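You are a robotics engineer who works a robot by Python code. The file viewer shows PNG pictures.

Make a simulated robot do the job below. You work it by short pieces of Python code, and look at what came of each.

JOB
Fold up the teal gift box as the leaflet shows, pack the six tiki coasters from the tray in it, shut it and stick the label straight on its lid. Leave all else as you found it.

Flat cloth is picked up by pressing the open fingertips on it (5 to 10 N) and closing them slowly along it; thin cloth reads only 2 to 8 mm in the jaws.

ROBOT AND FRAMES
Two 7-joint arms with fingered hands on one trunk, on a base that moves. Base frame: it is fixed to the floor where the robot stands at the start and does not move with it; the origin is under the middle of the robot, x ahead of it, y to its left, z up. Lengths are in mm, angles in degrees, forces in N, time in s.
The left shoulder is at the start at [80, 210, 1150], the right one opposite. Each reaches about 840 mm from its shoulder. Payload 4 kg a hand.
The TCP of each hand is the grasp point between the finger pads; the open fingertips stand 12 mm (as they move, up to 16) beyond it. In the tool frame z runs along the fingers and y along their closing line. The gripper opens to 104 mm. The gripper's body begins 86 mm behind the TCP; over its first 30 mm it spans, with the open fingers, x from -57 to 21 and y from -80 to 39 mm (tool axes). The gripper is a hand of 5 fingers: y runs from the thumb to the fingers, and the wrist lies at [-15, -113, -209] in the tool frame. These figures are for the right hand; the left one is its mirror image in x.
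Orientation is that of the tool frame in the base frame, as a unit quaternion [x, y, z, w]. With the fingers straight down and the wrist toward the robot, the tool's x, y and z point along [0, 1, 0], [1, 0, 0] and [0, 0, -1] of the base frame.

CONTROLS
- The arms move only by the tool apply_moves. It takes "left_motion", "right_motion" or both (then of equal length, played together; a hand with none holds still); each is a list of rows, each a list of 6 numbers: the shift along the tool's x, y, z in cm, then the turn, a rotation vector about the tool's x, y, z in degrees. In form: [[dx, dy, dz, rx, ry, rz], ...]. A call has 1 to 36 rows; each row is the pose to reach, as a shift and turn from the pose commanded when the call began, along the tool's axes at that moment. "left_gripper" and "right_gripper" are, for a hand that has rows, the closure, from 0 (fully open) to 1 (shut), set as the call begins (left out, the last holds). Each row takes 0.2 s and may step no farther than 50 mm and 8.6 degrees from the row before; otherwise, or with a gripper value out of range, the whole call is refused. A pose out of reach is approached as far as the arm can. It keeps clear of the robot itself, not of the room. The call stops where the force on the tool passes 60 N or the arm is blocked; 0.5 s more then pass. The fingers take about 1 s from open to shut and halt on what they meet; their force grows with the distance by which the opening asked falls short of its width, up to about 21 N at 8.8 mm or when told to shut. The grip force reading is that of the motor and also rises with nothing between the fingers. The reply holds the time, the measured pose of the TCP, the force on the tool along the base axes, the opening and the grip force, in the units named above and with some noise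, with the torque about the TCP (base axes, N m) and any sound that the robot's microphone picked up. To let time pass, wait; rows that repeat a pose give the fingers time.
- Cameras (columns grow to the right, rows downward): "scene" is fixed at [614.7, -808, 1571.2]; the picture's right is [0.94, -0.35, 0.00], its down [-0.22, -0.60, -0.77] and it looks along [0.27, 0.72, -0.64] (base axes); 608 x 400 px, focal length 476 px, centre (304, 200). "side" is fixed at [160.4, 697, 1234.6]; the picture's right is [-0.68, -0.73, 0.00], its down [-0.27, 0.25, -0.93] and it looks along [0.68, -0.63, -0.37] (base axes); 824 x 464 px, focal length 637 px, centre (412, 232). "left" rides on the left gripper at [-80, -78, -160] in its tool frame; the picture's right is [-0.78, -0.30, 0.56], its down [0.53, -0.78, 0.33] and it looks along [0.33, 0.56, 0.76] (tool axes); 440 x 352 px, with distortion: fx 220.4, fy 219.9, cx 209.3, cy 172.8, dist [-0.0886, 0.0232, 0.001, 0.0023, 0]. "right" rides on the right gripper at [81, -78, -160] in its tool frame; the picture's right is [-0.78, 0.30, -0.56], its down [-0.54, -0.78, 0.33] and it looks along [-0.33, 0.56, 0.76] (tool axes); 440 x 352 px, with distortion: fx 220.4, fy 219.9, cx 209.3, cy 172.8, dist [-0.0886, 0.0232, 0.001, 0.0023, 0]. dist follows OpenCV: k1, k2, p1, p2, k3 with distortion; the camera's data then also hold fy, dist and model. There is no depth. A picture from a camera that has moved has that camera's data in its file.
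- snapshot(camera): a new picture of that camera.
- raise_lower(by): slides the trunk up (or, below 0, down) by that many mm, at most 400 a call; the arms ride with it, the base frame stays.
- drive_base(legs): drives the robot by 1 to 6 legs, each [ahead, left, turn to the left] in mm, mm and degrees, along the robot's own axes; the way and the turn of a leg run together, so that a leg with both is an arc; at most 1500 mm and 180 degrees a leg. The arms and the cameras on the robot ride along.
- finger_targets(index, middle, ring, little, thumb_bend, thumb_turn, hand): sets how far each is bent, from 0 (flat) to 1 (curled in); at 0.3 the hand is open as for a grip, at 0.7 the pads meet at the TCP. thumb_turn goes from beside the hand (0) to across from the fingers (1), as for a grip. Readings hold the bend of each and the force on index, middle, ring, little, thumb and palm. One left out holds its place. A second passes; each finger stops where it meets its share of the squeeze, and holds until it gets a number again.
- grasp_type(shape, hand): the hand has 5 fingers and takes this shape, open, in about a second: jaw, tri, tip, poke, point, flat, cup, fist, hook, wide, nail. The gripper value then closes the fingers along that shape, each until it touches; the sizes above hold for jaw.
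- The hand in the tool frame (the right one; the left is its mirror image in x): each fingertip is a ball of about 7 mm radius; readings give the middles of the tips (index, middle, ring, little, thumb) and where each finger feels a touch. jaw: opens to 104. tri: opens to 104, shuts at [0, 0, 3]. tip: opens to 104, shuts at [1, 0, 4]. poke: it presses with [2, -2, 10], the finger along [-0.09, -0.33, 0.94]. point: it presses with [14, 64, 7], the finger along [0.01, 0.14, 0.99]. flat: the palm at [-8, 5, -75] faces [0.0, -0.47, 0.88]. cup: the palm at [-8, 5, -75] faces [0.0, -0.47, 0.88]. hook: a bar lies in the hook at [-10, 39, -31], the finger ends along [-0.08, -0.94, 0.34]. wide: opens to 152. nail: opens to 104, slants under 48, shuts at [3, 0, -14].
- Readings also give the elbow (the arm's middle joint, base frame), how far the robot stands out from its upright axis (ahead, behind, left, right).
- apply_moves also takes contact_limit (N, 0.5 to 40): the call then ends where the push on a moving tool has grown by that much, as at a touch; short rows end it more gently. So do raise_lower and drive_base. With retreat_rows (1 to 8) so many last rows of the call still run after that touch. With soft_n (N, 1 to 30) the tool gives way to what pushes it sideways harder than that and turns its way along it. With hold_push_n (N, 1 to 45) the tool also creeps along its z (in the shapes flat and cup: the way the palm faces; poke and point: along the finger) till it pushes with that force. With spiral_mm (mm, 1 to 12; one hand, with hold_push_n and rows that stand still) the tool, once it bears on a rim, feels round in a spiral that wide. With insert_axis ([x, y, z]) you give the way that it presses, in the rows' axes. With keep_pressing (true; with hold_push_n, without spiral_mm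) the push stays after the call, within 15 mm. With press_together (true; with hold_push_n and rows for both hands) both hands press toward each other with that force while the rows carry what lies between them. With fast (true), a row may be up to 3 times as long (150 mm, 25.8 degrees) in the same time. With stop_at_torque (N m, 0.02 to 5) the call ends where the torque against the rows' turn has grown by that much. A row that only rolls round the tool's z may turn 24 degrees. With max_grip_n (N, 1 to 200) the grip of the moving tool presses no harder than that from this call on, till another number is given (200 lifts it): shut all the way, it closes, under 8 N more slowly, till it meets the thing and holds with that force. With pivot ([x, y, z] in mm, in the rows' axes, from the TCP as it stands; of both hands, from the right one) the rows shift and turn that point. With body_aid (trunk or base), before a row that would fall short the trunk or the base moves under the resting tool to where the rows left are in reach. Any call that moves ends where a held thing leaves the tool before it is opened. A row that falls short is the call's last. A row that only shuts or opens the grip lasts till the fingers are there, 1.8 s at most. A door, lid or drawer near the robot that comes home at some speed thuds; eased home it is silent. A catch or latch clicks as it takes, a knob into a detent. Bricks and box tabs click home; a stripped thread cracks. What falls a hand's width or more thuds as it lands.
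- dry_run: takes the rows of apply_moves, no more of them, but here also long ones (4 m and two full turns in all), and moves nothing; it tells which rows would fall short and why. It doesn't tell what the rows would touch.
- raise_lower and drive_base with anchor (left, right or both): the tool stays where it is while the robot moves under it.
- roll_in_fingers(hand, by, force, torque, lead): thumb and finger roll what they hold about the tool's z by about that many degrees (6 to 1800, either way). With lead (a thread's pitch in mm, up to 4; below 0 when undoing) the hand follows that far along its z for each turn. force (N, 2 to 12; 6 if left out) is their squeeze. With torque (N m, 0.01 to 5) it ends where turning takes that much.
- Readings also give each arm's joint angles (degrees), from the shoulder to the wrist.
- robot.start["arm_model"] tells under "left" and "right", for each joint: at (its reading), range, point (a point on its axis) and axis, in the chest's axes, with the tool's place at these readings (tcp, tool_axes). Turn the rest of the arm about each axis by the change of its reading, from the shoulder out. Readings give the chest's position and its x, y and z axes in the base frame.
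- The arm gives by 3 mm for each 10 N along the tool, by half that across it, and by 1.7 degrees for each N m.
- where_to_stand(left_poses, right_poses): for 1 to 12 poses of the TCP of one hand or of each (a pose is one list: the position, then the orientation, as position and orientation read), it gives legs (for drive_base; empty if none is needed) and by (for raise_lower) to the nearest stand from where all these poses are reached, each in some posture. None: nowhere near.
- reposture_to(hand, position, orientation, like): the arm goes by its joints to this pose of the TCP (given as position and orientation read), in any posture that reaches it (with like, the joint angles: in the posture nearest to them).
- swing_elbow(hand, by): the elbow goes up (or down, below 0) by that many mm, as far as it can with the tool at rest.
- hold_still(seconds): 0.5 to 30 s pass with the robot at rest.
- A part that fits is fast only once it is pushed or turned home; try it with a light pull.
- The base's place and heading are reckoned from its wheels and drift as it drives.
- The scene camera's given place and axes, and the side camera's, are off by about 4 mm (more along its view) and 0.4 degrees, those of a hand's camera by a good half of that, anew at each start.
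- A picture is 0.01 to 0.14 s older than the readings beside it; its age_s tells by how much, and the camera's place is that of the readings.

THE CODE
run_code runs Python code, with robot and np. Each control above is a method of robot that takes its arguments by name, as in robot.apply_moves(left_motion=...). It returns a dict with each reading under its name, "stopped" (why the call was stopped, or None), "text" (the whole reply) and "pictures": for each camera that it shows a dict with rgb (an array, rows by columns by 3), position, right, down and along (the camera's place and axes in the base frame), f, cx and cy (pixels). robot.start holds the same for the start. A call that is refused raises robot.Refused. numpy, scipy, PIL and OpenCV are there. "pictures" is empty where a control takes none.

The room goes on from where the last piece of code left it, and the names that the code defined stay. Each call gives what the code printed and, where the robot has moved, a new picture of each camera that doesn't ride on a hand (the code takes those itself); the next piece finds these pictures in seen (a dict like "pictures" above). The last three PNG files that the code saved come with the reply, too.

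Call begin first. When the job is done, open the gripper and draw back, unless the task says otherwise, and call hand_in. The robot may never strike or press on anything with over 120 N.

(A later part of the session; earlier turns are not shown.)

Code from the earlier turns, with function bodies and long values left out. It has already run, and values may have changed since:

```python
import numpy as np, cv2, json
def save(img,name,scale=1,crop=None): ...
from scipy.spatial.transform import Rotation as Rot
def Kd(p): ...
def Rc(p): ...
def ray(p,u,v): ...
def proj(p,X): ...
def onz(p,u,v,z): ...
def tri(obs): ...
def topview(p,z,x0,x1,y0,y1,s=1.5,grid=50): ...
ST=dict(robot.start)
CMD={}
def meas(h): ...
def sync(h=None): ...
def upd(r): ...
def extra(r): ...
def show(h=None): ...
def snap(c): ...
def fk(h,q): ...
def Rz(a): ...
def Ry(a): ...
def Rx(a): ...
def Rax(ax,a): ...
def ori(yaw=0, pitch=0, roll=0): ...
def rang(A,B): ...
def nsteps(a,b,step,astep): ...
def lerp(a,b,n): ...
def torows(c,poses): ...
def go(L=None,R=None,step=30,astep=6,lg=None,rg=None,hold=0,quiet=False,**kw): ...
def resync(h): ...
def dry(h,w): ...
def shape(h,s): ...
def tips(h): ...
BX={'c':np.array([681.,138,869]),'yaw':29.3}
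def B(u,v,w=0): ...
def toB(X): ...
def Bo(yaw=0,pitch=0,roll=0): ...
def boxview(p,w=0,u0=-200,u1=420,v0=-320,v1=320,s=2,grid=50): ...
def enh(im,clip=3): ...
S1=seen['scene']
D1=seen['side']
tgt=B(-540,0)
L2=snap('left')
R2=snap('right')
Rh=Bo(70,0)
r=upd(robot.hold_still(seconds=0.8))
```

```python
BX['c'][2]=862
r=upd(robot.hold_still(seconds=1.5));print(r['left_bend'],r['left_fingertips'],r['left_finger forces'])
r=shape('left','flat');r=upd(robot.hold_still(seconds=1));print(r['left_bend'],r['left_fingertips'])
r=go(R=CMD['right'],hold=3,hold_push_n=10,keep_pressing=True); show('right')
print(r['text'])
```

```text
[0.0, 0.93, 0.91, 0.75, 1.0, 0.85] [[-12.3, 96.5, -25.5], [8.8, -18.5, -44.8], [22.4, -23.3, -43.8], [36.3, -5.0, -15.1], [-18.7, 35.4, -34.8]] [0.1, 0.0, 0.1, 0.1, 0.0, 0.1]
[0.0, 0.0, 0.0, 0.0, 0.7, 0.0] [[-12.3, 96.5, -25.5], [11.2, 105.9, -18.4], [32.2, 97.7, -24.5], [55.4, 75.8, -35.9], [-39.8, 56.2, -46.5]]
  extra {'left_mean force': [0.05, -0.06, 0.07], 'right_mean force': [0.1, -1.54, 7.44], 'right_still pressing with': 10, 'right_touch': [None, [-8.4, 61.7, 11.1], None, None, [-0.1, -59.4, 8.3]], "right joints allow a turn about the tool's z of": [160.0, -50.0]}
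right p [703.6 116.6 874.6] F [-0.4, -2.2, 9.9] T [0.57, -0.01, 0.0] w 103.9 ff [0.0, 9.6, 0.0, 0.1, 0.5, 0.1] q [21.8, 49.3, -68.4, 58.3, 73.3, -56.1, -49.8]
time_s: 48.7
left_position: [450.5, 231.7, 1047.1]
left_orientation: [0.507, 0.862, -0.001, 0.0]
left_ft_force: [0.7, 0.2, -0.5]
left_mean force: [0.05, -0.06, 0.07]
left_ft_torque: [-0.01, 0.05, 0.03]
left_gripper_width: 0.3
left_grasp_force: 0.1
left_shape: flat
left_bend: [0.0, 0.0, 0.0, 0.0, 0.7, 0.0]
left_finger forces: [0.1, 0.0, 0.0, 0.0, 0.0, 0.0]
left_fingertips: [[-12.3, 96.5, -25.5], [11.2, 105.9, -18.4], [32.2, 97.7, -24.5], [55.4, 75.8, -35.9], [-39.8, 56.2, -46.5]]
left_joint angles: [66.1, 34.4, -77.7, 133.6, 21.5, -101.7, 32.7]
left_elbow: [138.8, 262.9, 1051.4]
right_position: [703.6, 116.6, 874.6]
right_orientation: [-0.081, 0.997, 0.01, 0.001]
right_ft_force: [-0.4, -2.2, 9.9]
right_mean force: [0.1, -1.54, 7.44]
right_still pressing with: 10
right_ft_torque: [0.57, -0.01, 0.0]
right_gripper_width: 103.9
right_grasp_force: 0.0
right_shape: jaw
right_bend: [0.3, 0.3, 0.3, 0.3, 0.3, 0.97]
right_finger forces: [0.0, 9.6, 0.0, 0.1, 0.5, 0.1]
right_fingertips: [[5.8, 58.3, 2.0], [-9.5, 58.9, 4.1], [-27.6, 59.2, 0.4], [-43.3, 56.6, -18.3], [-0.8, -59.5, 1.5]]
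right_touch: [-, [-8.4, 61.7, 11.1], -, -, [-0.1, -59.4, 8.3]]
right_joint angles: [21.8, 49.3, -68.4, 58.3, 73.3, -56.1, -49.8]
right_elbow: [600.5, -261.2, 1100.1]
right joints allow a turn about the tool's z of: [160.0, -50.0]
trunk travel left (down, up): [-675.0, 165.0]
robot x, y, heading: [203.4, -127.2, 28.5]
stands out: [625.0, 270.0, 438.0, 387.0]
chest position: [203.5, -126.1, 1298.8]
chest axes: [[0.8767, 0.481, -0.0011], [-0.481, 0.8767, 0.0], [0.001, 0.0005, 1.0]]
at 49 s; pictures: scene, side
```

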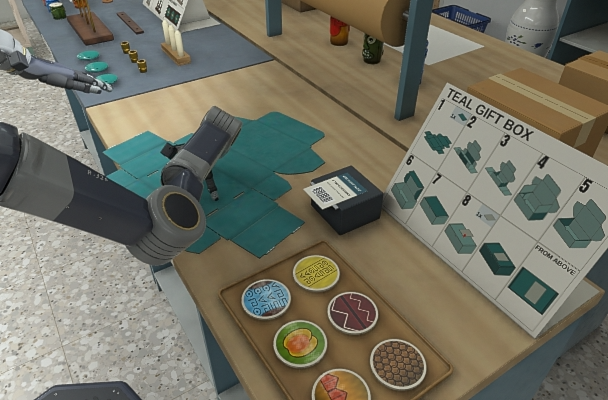

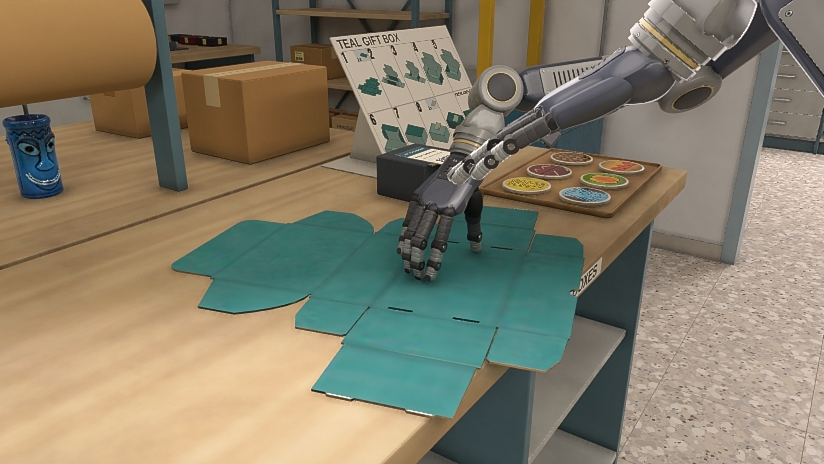

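```python
def longpoint(h):
    upd(robot.finger_targets(index=0,middle=1,ring=1,little=1,thumb_bend=1,thumb_turn=0.8,hand=h))
    r=upd(robot.hold_still(seconds=3)); print(h,r[h+'_bend'],r[h+'_fingertips']); return np.array(r[h+'_fingertips'][0])
def at(tip,off,R): return (np.array(tip,float)-R@np.array(off,float),R)
def press(h,n=10):
    r=go(**{h[0].upper():CMD[h]},hold=4,hold_push_n=n,keep_pressing=True,quiet=True); show(h); return r
def tipsB(h): return np.array([toB(t) for t in tips(h)])
def FB(h): return np.array(ST.get(h+'_mean force',ST[h+'_ft_force']))@Rz(BX['yaw'])
go(R=(CMD['right'][0]+[0,0,15],CMD['right'][1]),quiet=True)
Rh=Bo(85,1)
go(R=(B(0,-20,25),Rh),quiet=True); go(R=(B(0,-20,13),Rh),quiet=True); press('right',10); print(tipsB('right'))
offL=longpoint('left')
Rl=Bo(-30,15)
def fw(th,r,v,gap=8.5):
    t=np.radians(th); return B(-76-r*np.cos(t)-gap*np.sin(t),v,-1+r*np.sin(t)-gap*np.cos(t))
w=[at(B(-200,110,80),offL,Rl),at(B(-200,110,-20),offL,Rl),at(B(-143,95,-20),offL,Rl)]
print(dry('left',w))
```

```text
right p [688.2 117.4 874.2] F [-0.2, -3.4, 10.0] T [0.56, 0.18, 0.08] w 103.9 ff [0.0, 9.8, 0.0, 0.0, 0.0, 0.1] q [17.6, 51.2, -65.6, 52.4, 80.7, -64.1, -66.8]
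[[ -0.4  38.1  11.2]
 [ 15.5  36.    8.7]
 [ 32.9  36.   12.7]
 [ 48.3  31.8  31.3]
 [ -4.3 -79.8   9.7]]
left [0.0, 0.86, 0.89, 0.89, 1.0, 0.84] [[-12.3, 96.5, -25.5], [9.9, -21.8, -26.5], [22.3, -24.4, -37.6], [39.4, -22.3, -44.7], [-21.6, 35.7, -35.0]]
every row is in reach
left fingertips at the last pose, as now bent (base frame): [[507.0, 143.0, 839.0], [393.0, 167.0, 811.0], [388.0, 180.0, 821.0], [388.0, 196.0, 827.0], [446.0, 135.0, 833.0]]
at 57 s; pictures: scene, side
```

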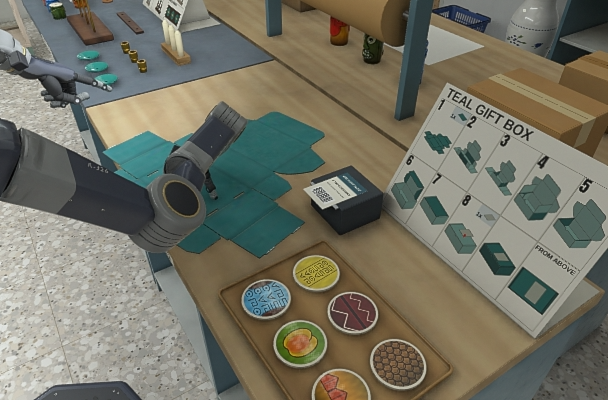

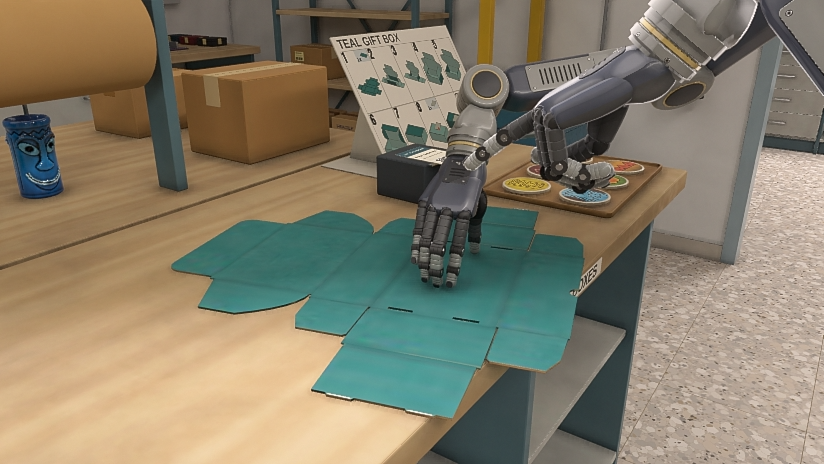

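```python
go(L=w[:2],quiet=True); show('left'); print(ST['left_elbow'])
go(L=w[2],step=8,contact_limit=5,quiet=True); print(tipsB('left')[0])
for th in (0,8,15,30,45):
    r=go(L=at(fw(th,66,95),offL,Rl),step=6,hold=3,quiet=True)
    print(th,tipsB('left')[0],FB('left'),r.get('left_touch'),r['left_finger forces'],FB('right'))
save(np.hstack([snap('left')['rgb'],snap('right')['rgb']]),'a.png',1.5)
```

```text
left p [364.7 143.  791.1] F [0.8, -0.4, 0.1] T [-0.02, 0.01, 0.02] w 47.2 ff [0.0, 0.1, 0.1, 0.1, 0.0, 0.0] q [10.6, -40.8, 6.6, 102.8, 67.9, -40.5, -89.9]
[10.9, -41.2, 1083.9]
[-144.    89.7  -22.1]
0 [-144.   91.  -16.] [-0.9  0.3 -1.2] None [0.3, 0.1, 0.0, 0.0, 0.0, 0.1] [-1.7 -1.8  9.7]
8 [-144.7   89.2   -1. ] [-0.1 -0.1 -2.2] [[-11.4, 84.8, -43.9], None, None, None, None] [1.5, 0.1, 0.1, 0.0, 0.1, 0.0] [-1.4 -1.  10.1]
  OFF left 6.1 0.6 [ 0.  -6.  -1.3]
  stopped: None
15 [-144.4   92.7    0.1] [-1.   0.2 -2.7] [[-6.6, 85.8, -39.3], None, None, None, None] [2.7, 0.1, 0.0, 0.0, 0.1, 0.0] [-1.1 -1.2 10. ]
30 [-139.9   97.8   17.4] [-2.2 -0.2 -2.5] [[-11.8, 88.9, -31.3], None, None, None, None] [2.9, 0.0, 0.1, 0.0, 0.0, 0.0] [1.9 1.  9.1]
45 [-129.7   91.    37.6] [-1.8  0.5 -3.1] [[-13.3, 101.1, -31.5], None, None, None, None] [3.9, 0.0, 0.1, 0.0, 0.0, 0.0] [ 1.8  0.8 10.6]
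at 72 s; pictures: scene, side, a.png
```

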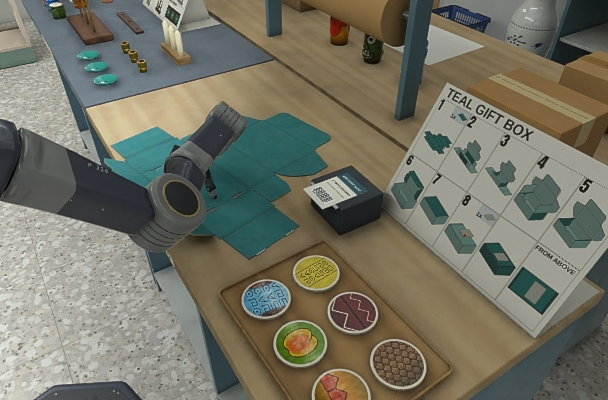

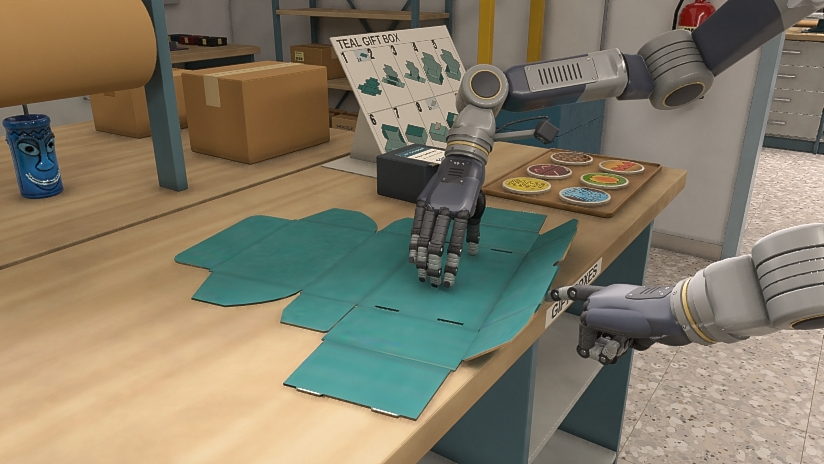

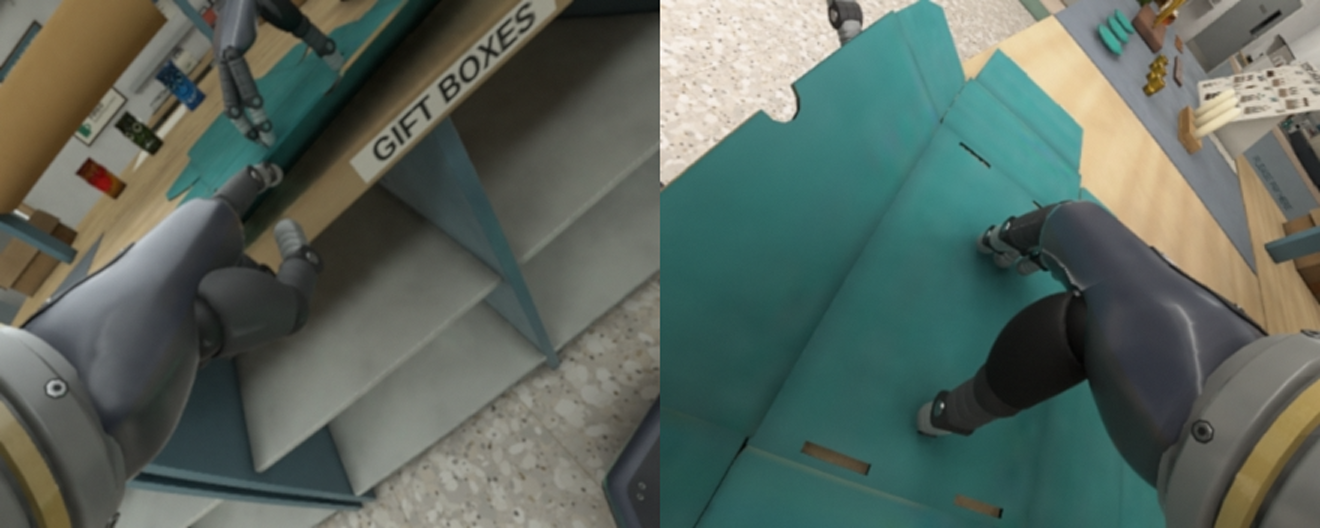

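```python
Dheld=seen['side']
go(L=at(B(-200,130,30),offL,Rl),quiet=True); show('left')
Dfree=snap('side')
save(np.hstack([Dheld['rgb'][180:440,400:640],Dfree['rgb'][180:440,400:640]]),'a.png',3)
save(enh(boxview(L2,w=0,v0=-220,v1=320,s=2,grid=25)),'b.png');save(enh(boxview(R2,w=0,v0=-320,v1=220,s=2,grid=25)),'c.png')
```

```text
left p [354.2 163.  841.7] F [-0.1, 0.1, -0.4] T [-0.01, 0.03, 0.03] w 47.9 ff [0.0, 0.0, 0.0, 0.0, 0.0, 0.1] q [13.4, -42.5, 11.4, 112.9, 64.2, -50.3, -83.3]
at 74 s; pictures: scene, side, a.png, b.png, c.png
```

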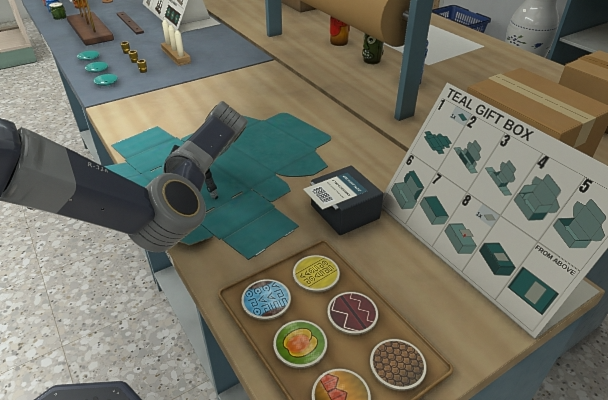

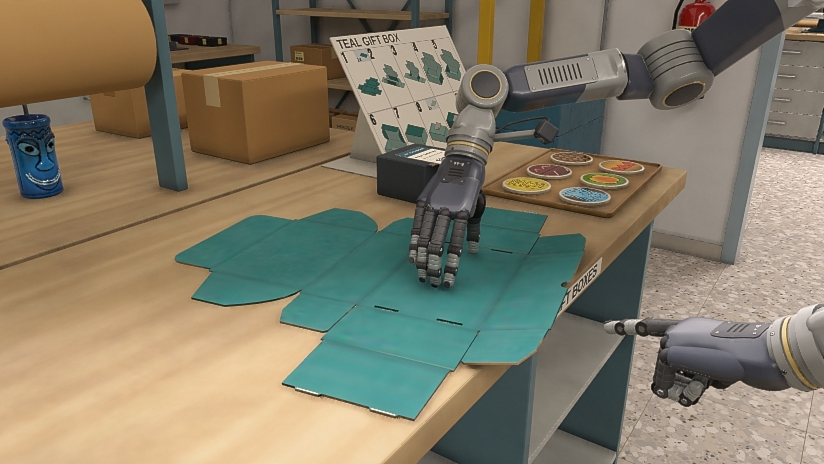

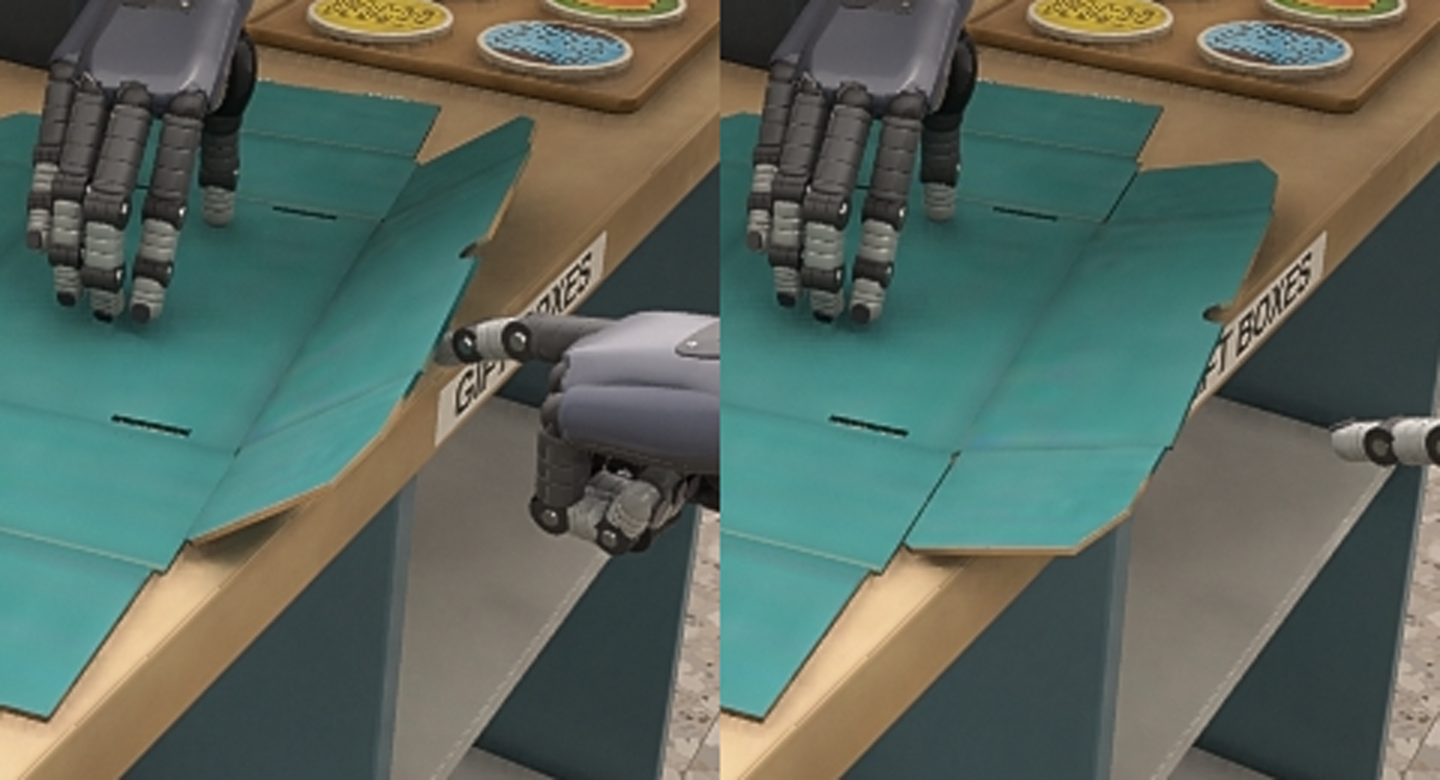

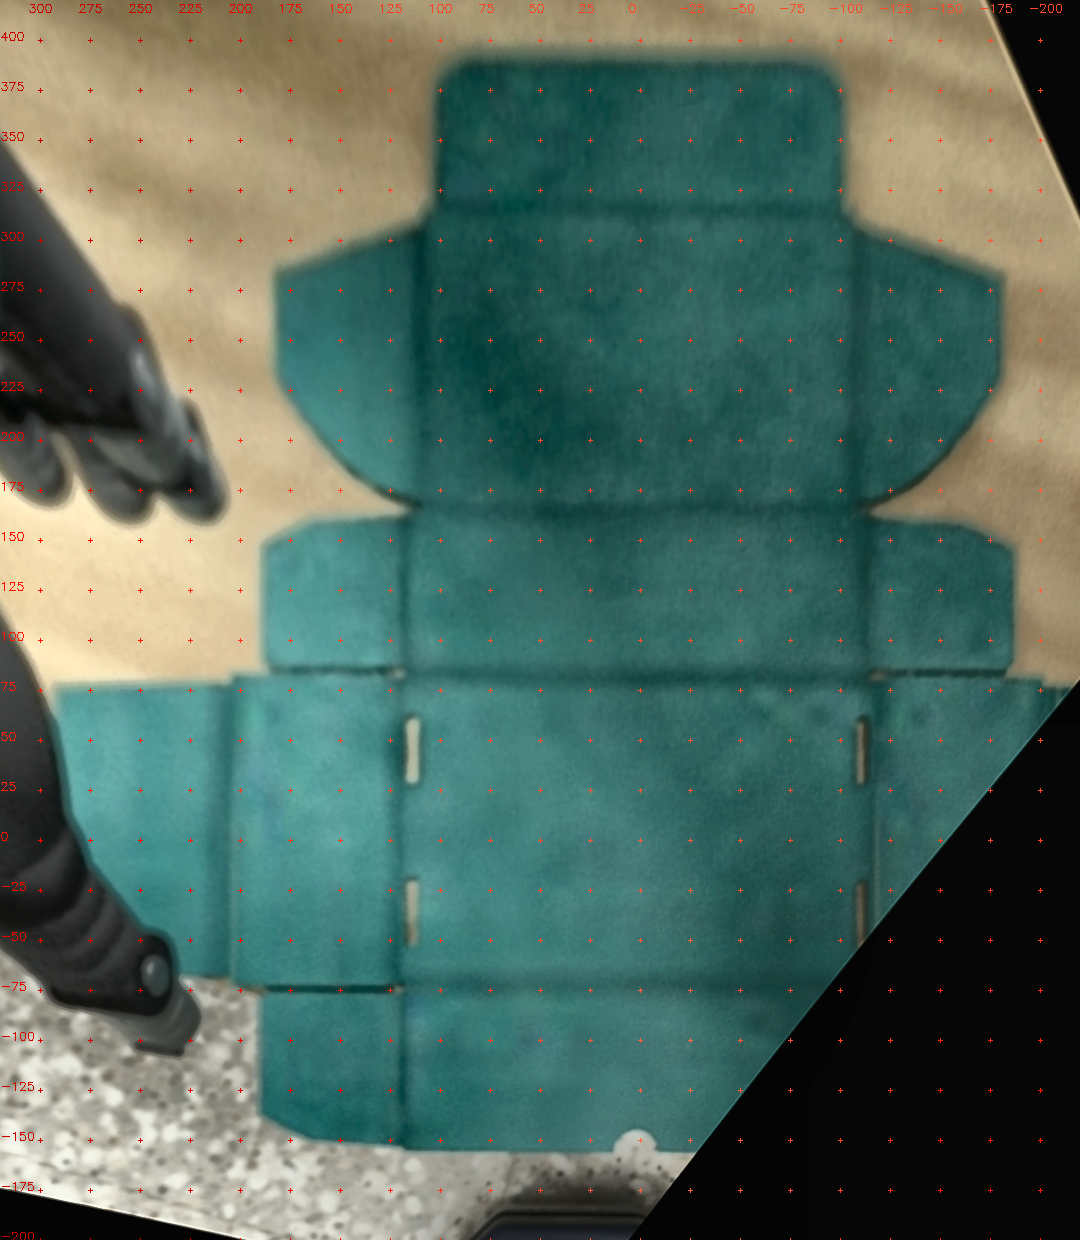

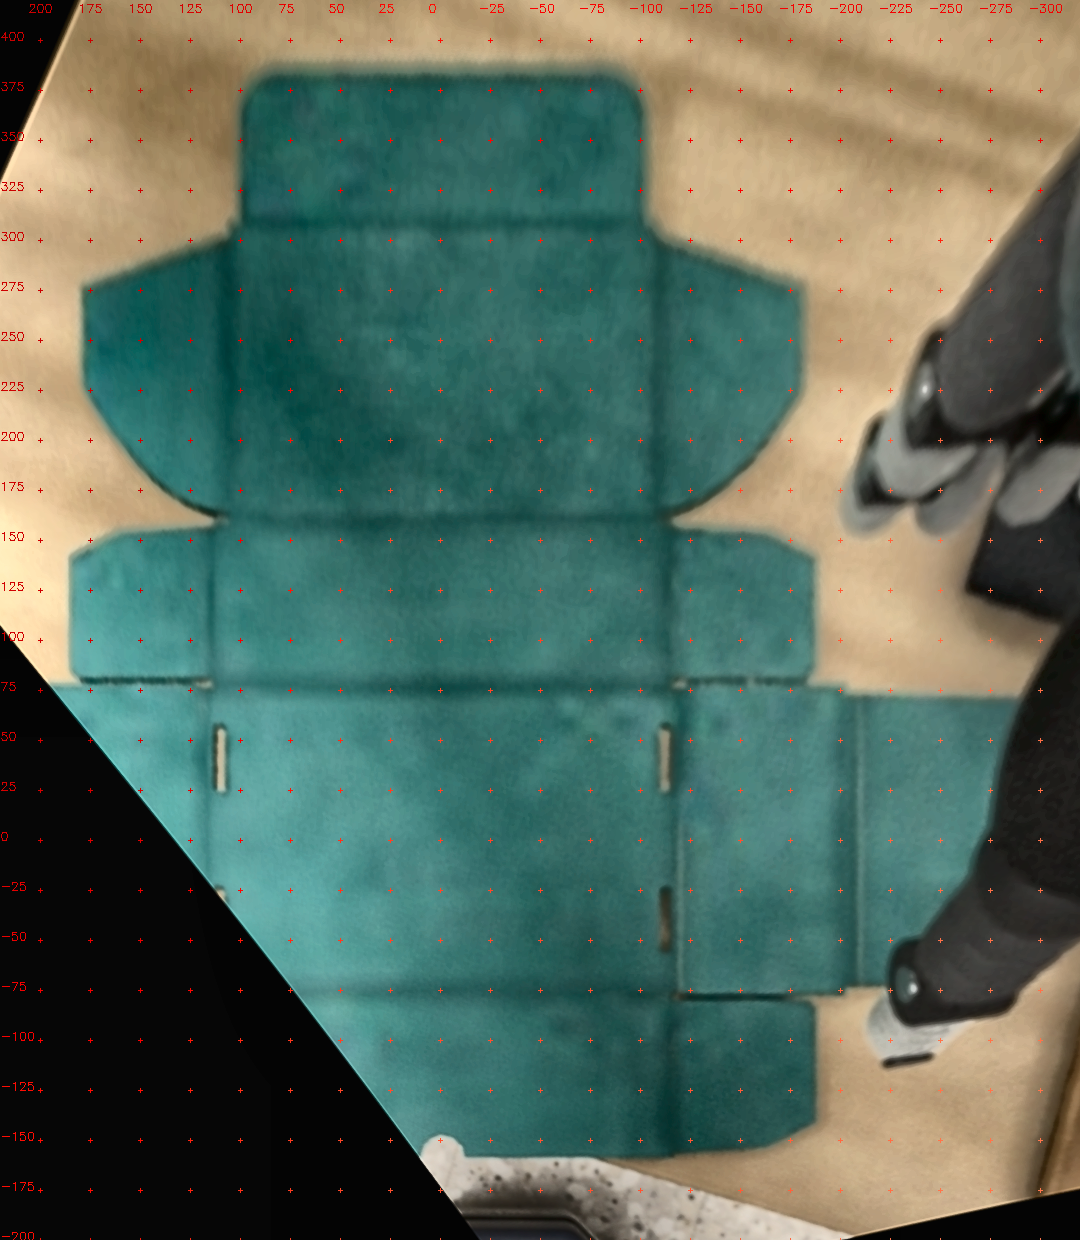

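```python
from scipy.optimize import least_squares
from scipy import ndimage as ndi
# panels: name:(parent, hinge point(u,v), outward dir(u,v), polygon flat)
HU,HV=76.5,117.
def mir(poly): return [(u,-v) for u,v in poly]
earB=[(80,114.5),(80,186.5),(142,186.5),(154,163),(157,114.5)]
earF=[(-80,114.5),(-80,186.5),(-141,186.5),(-153,163),(-156,114.5)]
flap=[(162,108),(168,128),(186,152),(205,168),(228,181),(278,181),(302,108)]
so=[(-77,117),(-77,201.5),(77,201.5),(77,117)]; sp=[(-73,201.5),(-73,208),(73,208),(73,201.5)]; si=[(-73,208),(-71,290),(71,290),(73,208)]
PAN={'base':(None,None,None,[(-HU,-HV),(-HU,HV),(HU,HV),(HU,-HV)]),
 'F':('base',(-HU,0),(-1,0),[(-HU,-114.5),(-159,-114.5),(-159,-10),(-149,-5),(-149,5),(-159,10),(-159,114.5),(-HU,114.5)]),
 'K':('base',(HU,0),(1,0),[(HU,-114.5),(160.5,-114.5),(160.5,114.5),(HU,114.5)]),
 'lid':('K',(160.5,0),(1,0),[(160.5,-108),(309,-108),(309,108),(160.5,108)]),
 'T':('lid',(309,0),(1,0),[(309,-101.5),(368,-101.5),(380,-96),(385,-84),(385,84),(380,96),(368,101.5),(309,101.5)])}
for s,n,f in((1,'L',lambda p:p),(-1,'R',mir)):
    PAN['eF'+n]=('F',(0,114.5*s),(0,s),f(earF)); PAN['eK'+n]=('K',(0,114.5*s),(0,s),f(earB))
    PAN['f'+n]=('lid',(0,108*s),(0,s),f(flap))
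    PAN['S'+n]=('base',(0,117*s),(0,s),f(so)); PAN['P'+n]=('S'+n,(0,201.5*s),(0,s),f(sp)); PAN['I'+n]=('P'+n,(0,208*s),(0,s),f(si))
ANG={k:0. for k in PAN if k!='base'}
def frames(A=None,c=None,yaw=None):
    A=ANG if A is None else A; c=BX['c'] if c is None else c; yaw=BX['yaw'] if yaw is None else yaw
    T={}
    for k,(par,hp,d,poly) in PAN.items():
        if par is None: T[k]=(Rz(yaw)@Rx(A.get('roll',0))@Ry(A.get('pitch',0)),np.array(c,float)+[0,0,A.get('dz',0)]); continue
        Rp,tp=T[par]; h=np.array([hp[0],hp[1],-1.]); Rk=Rax(np.cross([d[0],d[1],0],[0,0,1]),A[k])
        T[k]=(Rp@Rk,tp+Rp@(h-Rk@h))
    return T
def PP(k,u,v,w=0,**ang):
    A=dict(ANG);A.update(ang); R,t=frames(A)[k]; return R@np.array([u,v,w],float)+t
def polys(A=None,c=None,yaw=None):
    T=frames(A,c,yaw); return {k:np.array([(u,v,-0.7) for u,v in PAN[k][3]])@T[k][0].T+T[k][1] for k in PAN}
CAL={}
def cal(p,name):
    if name not in CAL: return p
    x=CAL[name]; Rr=Rot.from_rotvec(np.radians(x[3:])).as_matrix(); q=dict(p)
    q['position']=np.array(robot.start['pictures'][name]['position'])+x[:3]
    for k in('right','down','along'): q[k]=Rr@np.array(robot.start['pictures'][name][k])
    return q
def snap(c):
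    p=robot.snapshot(camera=c)['pictures'][c]; p=cal(p,c); p['name']=c; return p
def tealsd(p):
    if 'sd' in p: return
    im=cv2.resize(p['rgb'],None,fx=2,fy=2,interpolation=cv2.INTER_LINEAR).astype(np.float32)+3
    r,g,b=im[...,0],im[...,1],im[...,2]
    m=((g-r)/(g+r)>0.075)&(g>b*0.86)&(g<b*1.35)
    m=ndi.binary_opening(m,iterations=1); m=ndi.binary_closing(m,iterations=2)
    p['sd']=(ndi.distance_transform_edt(~m)-ndi.distance_transform_edt(m)+np.where(m,.5,-.5))/2
    p['bg']=ndi.gaussian_filter((((r-b)/(r+b)>0.07)&(r>75)|(r>150)).astype(np.float32),1)
def samp(im,uv): return ndi.map_coordinates(im,[uv[:,1]*2+.5-OFFP*2,uv[:,0]*2+.5-OFFP*2],order=1,mode='nearest')
OFFP=0.0
EP={}
for k in PAN:
    pl=np.array(PAN[k][3],float); pts=[]
    for a,b in zip(pl,np.roll(pl,-1,0)):
        n=max(1,int(np.linalg.norm(b-a)/8)); pts+=[a+(b-a)*(i+.5)/n for i in range(n)]
    EP[k]=np.c_[np.array(pts),np.full(len(pts),-0.7)]
def edgepts(A,c,yaw):
    T=frames(A,c,yaw); return np.vstack([EP[k]@T[k][0].T+T[k][1] for k in PAN])
def valid(p,A,c,yaw,maxd):
    h,w=p['rgb'].shape[:2]; X=edgepts(A,c,yaw); uv=proj(p,X)
    m=np.zeros((h*2,w*2),np.uint8); T=frames(A,c,yaw)
    for k in PAN:
        q=np.vstack([np.linspace(a,b,6) for a,b in zip(polys(A,c,yaw)[k],np.roll(polys(A,c,yaw)[k],-1,0))]); q=proj(p,q)
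        if np.abs(q).max()<3000: cv2.fillPoly(m,[np.int32(q*2)],1)
    m=cv2.morphologyEx(m,cv2.MORPH_CLOSE,np.ones((7,7),np.uint8))
    di=ndi.distance_transform_edt(m)
    ok=(uv[:,0]>3)&(uv[:,1]>3)&(uv[:,0]<w-3)&(uv[:,1]<h-3)&(samp(di,uv)<2.6)
    d=samp(p['sd'],uv); ok&=np.abs(d)<maxd
    gx=samp(p['sd'],uv+[.5,0])-samp(p['sd'],uv-[.5,0]); gy=samp(p['sd'],uv+[0,.5])-samp(p['sd'],uv-[0,.5])
    g=np.c_[gx,gy]; g/=np.linalg.norm(g,axis=1,keepdims=True)+1e-6
    ok&=samp(p['bg'],uv+g*(3.0-d)[:,None])>0.5
    return ok
def fit(pics,free=(),pose=True,marks=(),sched=(25,14,8,5,3),sil=True):
    for p in pics: tealsd(p)
    names=list(free); x0=np.array([BX['c'][0],BX['c'][1],BX['yaw']]+[ANG.get(k,0) for k in names]); x=x0.copy()
    def un(x):
        A=dict(ANG);A.update(zip(names,x[3:])); y=x if pose else x0
        return A,np.array([y[0],y[1],BX['c'][2]]),y[2]
    for md in sched:
        V=[valid(p,*un(x),md) if sil else None for p in pics]
        def res(x):
            A,c,yaw=un(x); out=[(x-x0)*0.01]
            if sil:
                X=edgepts(A,c,yaw); out+=[samp(p['sd'],proj(p,X[v])) for p,v in zip(pics,V) if v.any()]
            if marks:
                T=frames(A,c,yaw)
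                for p,k,uvf,px in marks: out.append(4*(proj(p,T[k][0]@np.array([uvf[0],uvf[1],-.7])+T[k][1])[0]-px))
            return np.concatenate(out)
        s=least_squares(res,x,loss='soft_l1',f_scale=max(md/5,0.7),diff_step=None,x_scale=1.0,max_nfev=25); x=s.x
    A,c,yaw=un(x); ANG.update(A); BX['c']=c; BX['yaw']=yaw
    print('fit c',c,'yaw %.1f'%yaw,{k:round(ANG[k]) for k in names},'n',[int(v.sum()) for v in V] if sil else '','rms %.2f'%np.sqrt(np.mean(s.fun**2)))
def overlay(p,scale=2,crop=None,hands=True,wire=True):
    im=np.ascontiguousarray(cv2.resize(p['rgb'],None,fx=scale,fy=scale,interpolation=cv2.INTER_CUBIC))
    if wire:
      for k,pl in polys().items():
        q=proj(p,np.vstack([np.linspace(a,b,6) for a,b in zip(pl,np.roll(pl,-1,0))]))
        if np.abs(q).max()<3000: cv2.polylines(im,[np.int32(((q+.5-OFFP)*scale-.5)*8)],True,(255,60,60),1,cv2.LINE_AA,3)
    if hands:
        for h in('left','right'):
            for q in proj(p,tips(h)):
                if np.abs(q).max()<3000: cv2.circle(im,tuple(np.int32((q+.5-OFFP)*scale)),3,(255,255,0),1)
    if crop: im=im[int(crop[1]*scale):int(crop[3]*scale),int(crop[0]*scale):int(crop[2]*scale)]
    return im
# initial pose from hand cameras
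fit([L2,R2]); C0=(BX['c'].copy(),BX['yaw'])
for name,p in(('scene',S1),('side',D1)):
    tealsd(p); x=np.zeros(6); x[2]=-5
    for md in(10,6,3):
        CAL[name]=x; v=valid(cal(p,name),ANG,BX['c'],BX['yaw'],md); X=edgepts(ANG,BX['c'],BX['yaw'])[v]
        def res(x):
            CAL[name]=x; return np.r_[samp(p['sd'],proj(cal(p,name),X)),(x[:3]-[0,0,-3])/2.5,x[3:]/0.2]
        s=least_squares(res,x,loss='soft_l1'); x=s.x
    CAL[name]=x; print(name,np.round(x*10)/10,x[3:]*10,v.sum(),np.sqrt(np.mean(s.fun**2)))
D=snap('side');S=snap('scene');ANG['F']=14;BX['yaw']-=5
fit([D,S],['F'])
save(overlay(D,2,(150,100,720,440)),'a.png');save(overlay(S,3,(80,90,400,280)),'b.png')
```

```text
fit c [679.3 136.9 862. ] yaw 29.0 {} n [161, 168] rms 0.99
scene [-1.4  7.1 -4.7 -0.4  0.  -0. ] [-3.7  0.2 -0.3] 215 0.5165659601906425
side [-3.1  8.9 -4.1 -0.1  0.1 -0.3] [-1.   0.7 -3.5] 252 0.48715323671109734
fit c [682.5 146.6 862. ] yaw 24.1 {'F': 14} n [230, 178] rms 0.37
at 76 s; pictures: a.png, b.png
```

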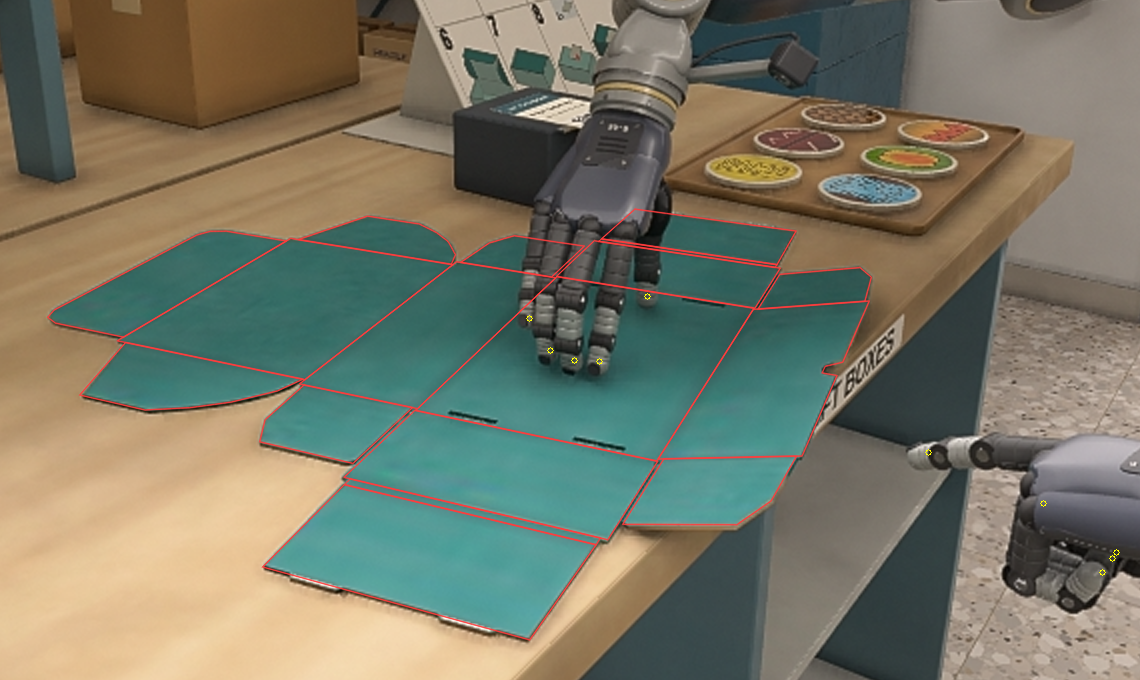

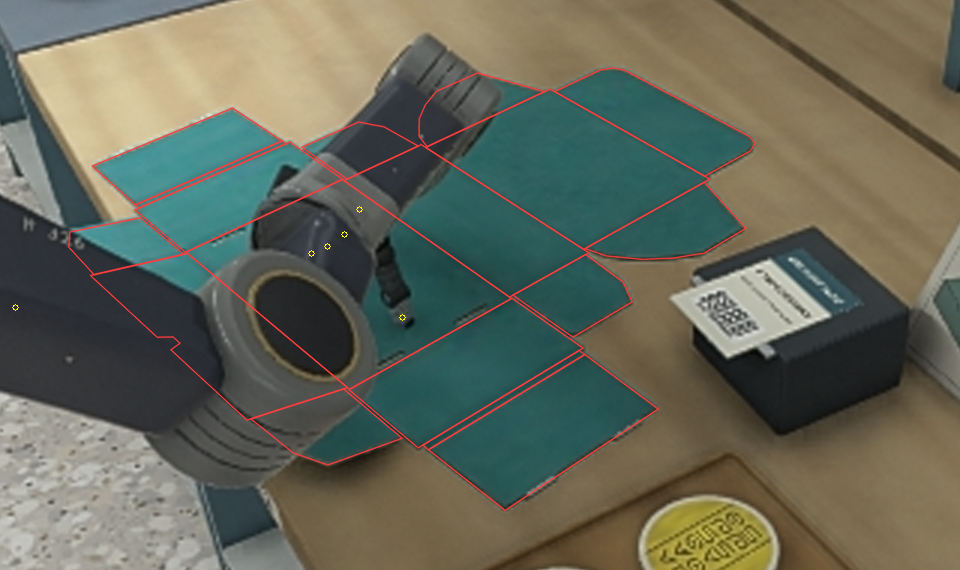

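```python
def up(h,d,**kw): return go(**{h[0].upper():(CMD[h][0]+[0,0,d],CMD[h][1])},quiet=True,**kw)
def mv(h,w,**kw):
    kw.setdefault('quiet',True); return go(**{h[0].upper():w},**kw)
up('right',15)
Rh=Bo(85,2.5,0)
mv('right',(B(5,-10,25),Rh)); mv('right',(B(5,-10,13),Rh)); press('right',14); print(tipsB('right'))
Rl=Bo(-40,0)
w=[at(B(-205,90,30),offL,Rl),at(B(-190,70,2),offL,Rl),at(fw(10,72,55),offL,Rl)]
print(dry('left',w+[at(fw(th,66,50),offL,Rl) for th in (30,60,90,120)]))
mv('left',w[:2]); show('left'); print(tipsB('left')[0],ST['left_elbow'])
```

```text
right p [690.9 135.9 872.4] F [0.7, -5.7, 16.0] T [0.04, -0.02, 0.16] w 95.8 ff [0.0, 8.4, 0.0, 0.0, 6.6, 0.0] q [14.5, 51.2, -63.5, 49.9, 79.1, -60.4, -62.9]
[[  2.1  45.4  10.2]
 [ 19.3  46.5   8.4]
 [ 35.5  43.7  11.8]
 [ 50.9  39.3  30.4]
 [ -1.8 -72.1   7.2]]
every row is in reach
left fingertips at the last pose, as now bent (base frame): [[616.0, 176.0, 921.0], [523.0, 224.0, 953.0], [525.0, 238.0, 959.0], [527.0, 256.0, 963.0], [556.0, 184.0, 931.0]]
left p [389.9 170.7 838.4] F [0.5, 0.0, 0.9] T [0.0, 0.02, 0.0] w 47.0 ff [0.1, 0.0, 0.0, 0.0, 0.0, 0.0] q [2.5, -23.5, 9.9, 112.0, 36.3, -69.2, -62.2]
[-190.3   72.     1.8] [54.6, 23.8, 1031.4]
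at 84 s; pictures: scene, side
```

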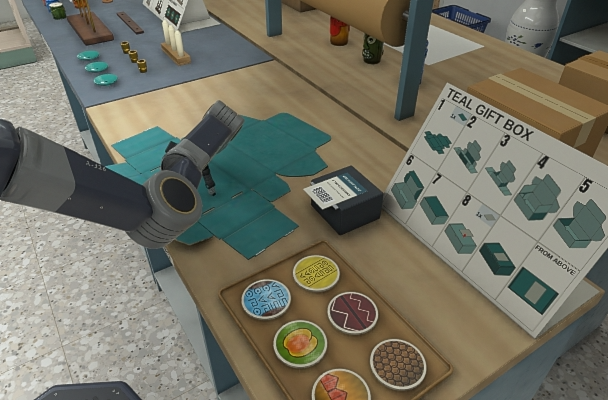

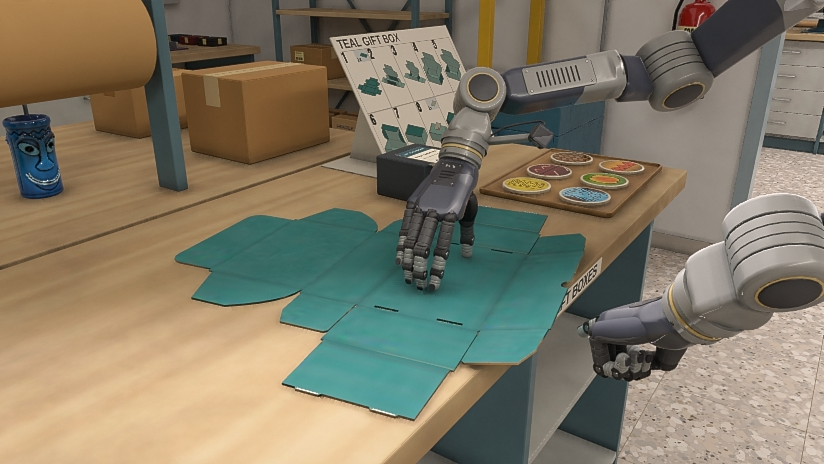

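```python
mv('left',[at(B(-170,62,7),offL,Rl),at(B(-150,55,8),offL,Rl)],step=6)
for ths in ((22,30),(38,45),(52,60),(68,75),(82,90),(98,105),(110,115)):
    r=mv('left',[at(fw(th,66,50 if th>45 else 55),offL,Rl) for th in ths],step=5,hold=3)
    print(ths[-1],tipsB('left')[0],FB('left'),r.get('left_touch'),r['left_finger forces'][0],FB('right'))
    if r['stopped'] or np.linalg.norm(FB('left'))>9: break
D=snap('side');ANG['F']=112;fit([D],['F']);Dh=overlay(D,2,(300,120,720,440))
mv('left',[at(fw(th,66,50),offL,Rl) for th in (100,85,70)],step=10,hold=3)
D=snap('side');ANG['F']=88;fit([D],['F'])
save(np.hstack([Dh,overlay(D,2,(300,120,720,440))]),'a.png')
```

```text
30 [-140.6   56.8   19.1] [-1.7 -0.  -2.2] [[-8.6, 81.1, -43.8], None, None, None, None] 3.2 [-0.4 -2.  14.2]
45 [-124.8   58.    41.6] [-2.9 -0.9 -1.9] [[-6.4, 88.7, -44.7], None, None, None, None] 2.9 [ 0.7 -0.8 13.5]
60 [-118.1   52.4   45.4] [-2.6  0.2 -1.7] [[-11.4, 97.9, -28.6], None, None, None, None] 3.2 [ 0.4 -0.6 13.6]
75 [-99.   54.5  57.7] [-3.8  0.  -2. ] [[-4.1, 104.9, -24.9], None, None, None, None] 3.4 [ 1.3  0.1 13.2]
90 [-85.9  45.6  69.7] [-2.6  0.5 -0.3] [[-17.6, 108.3, -30.7], None, None, None, None] 2.3 [ 1.  -0.  13.3]
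105 [-63.   51.6  67.6] [-3.1 -0.  -0.1] [[-6.5, 108.4, -29.2], None, None, None, None] 3.0 [ 0.9 -0.7 14.1]
115 [-54.5  56.   60.5] [-3.  -1.1  1.2] [[-7.1, 102.0, -21.3], None, None, None, None] 2.4 [ 1.3 -0.4 13.8]
fit c [683.5 149.  862. ] yaw 22.9 {'F': 127} n [203] rms 0.39
fit c [683.7 148.9 862. ] yaw 23.0 {'F': 84} n [235] rms 0.40
at 106 s; pictures: scene, side, a.png
```

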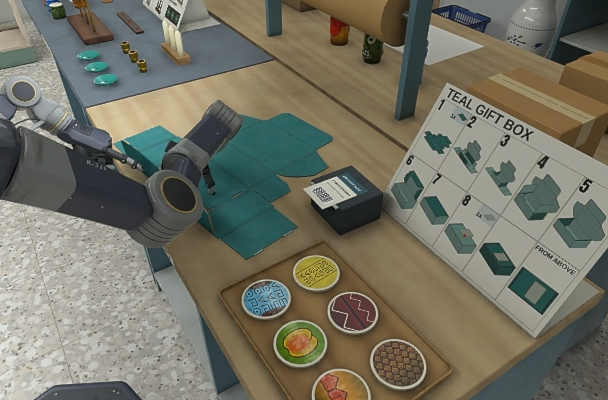

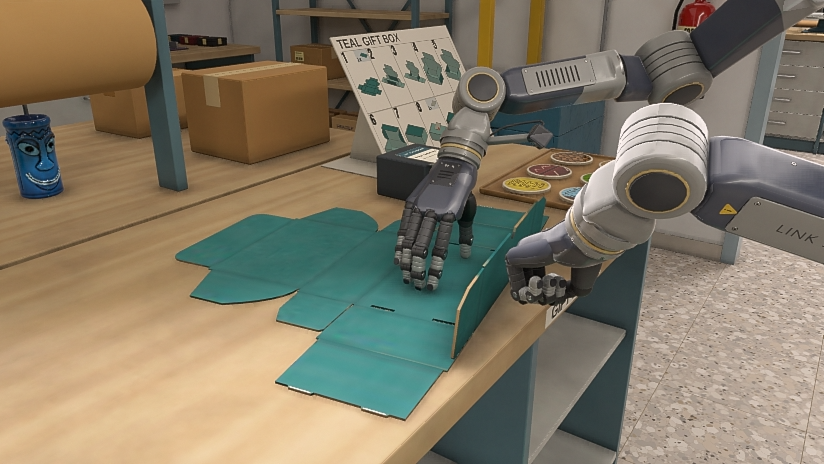

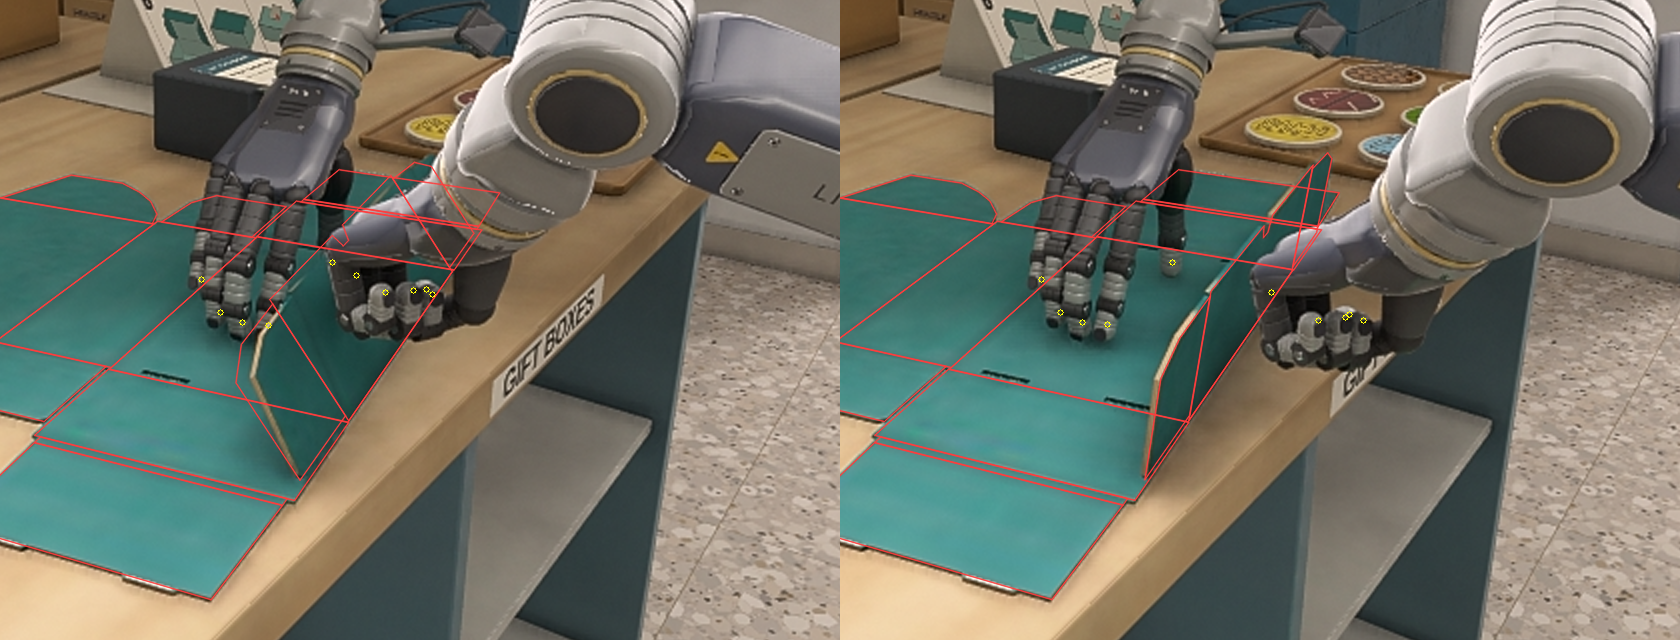

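```python
r=mv('left',[at(fw(th,66,50),offL,Rl) for th in (85,100,110,116,121)],step=6,hold=4)
print(tipsB('left')[0],FB('left'),r.get('left_touch'))
Dh=snap('side')
mv('left',[at(fw(th,66,50),offL,Rl) for th in (100,85,70)]+[at(B(-130,120,140),offL,Rl)],step=12)
up('right',130)
print(ST['left_joint angles'])
r=upd(robot.reposture_to(hand='left',position=[float(x) for x in B(-40,230,200)],orientation=[float(x) for x in Rot.from_matrix(Bo(-10,0)).as_quat()],like=[35,50,-62,110,25,-100,44])); sync('left'); show('left')
mv('right',(B(-60,-170,200),Bo(10,0)))
shape('left','jaw')
D=snap('side');S=snap('scene');Lp=snap('left');Rp=snap('right');fit([D,S,Lp,Rp],['F'])
save(overlay(D,2,(150,120,720,440)),'a.png')
```

```text
[-56.5  50.9  54.6] [-2.3 -0.2  1.3] [[-16.8, 99.5, -17.5], None, None, None, None]
[9.5, 5.8, 15.1, 118.6, 34.4, -106.0, -53.9]
left p [ 558.3  346.3 1061.8] F [0.5, -0.2, -0.3] T [0.02, 0.01, -0.01] w 46.4 ff [0.1, 0.0, 0.1, 0.1, 0.0, 0.1] q [58.9, 63.4, -71.7, 99.1, 55.3, -74.4, 15.2]
fit c [683.5 149.3 862. ] yaw 22.8 {'F': 90} n [291, 169, 188, 207] rms 0.93
at 125 s; pictures: scene, side, a.png
```

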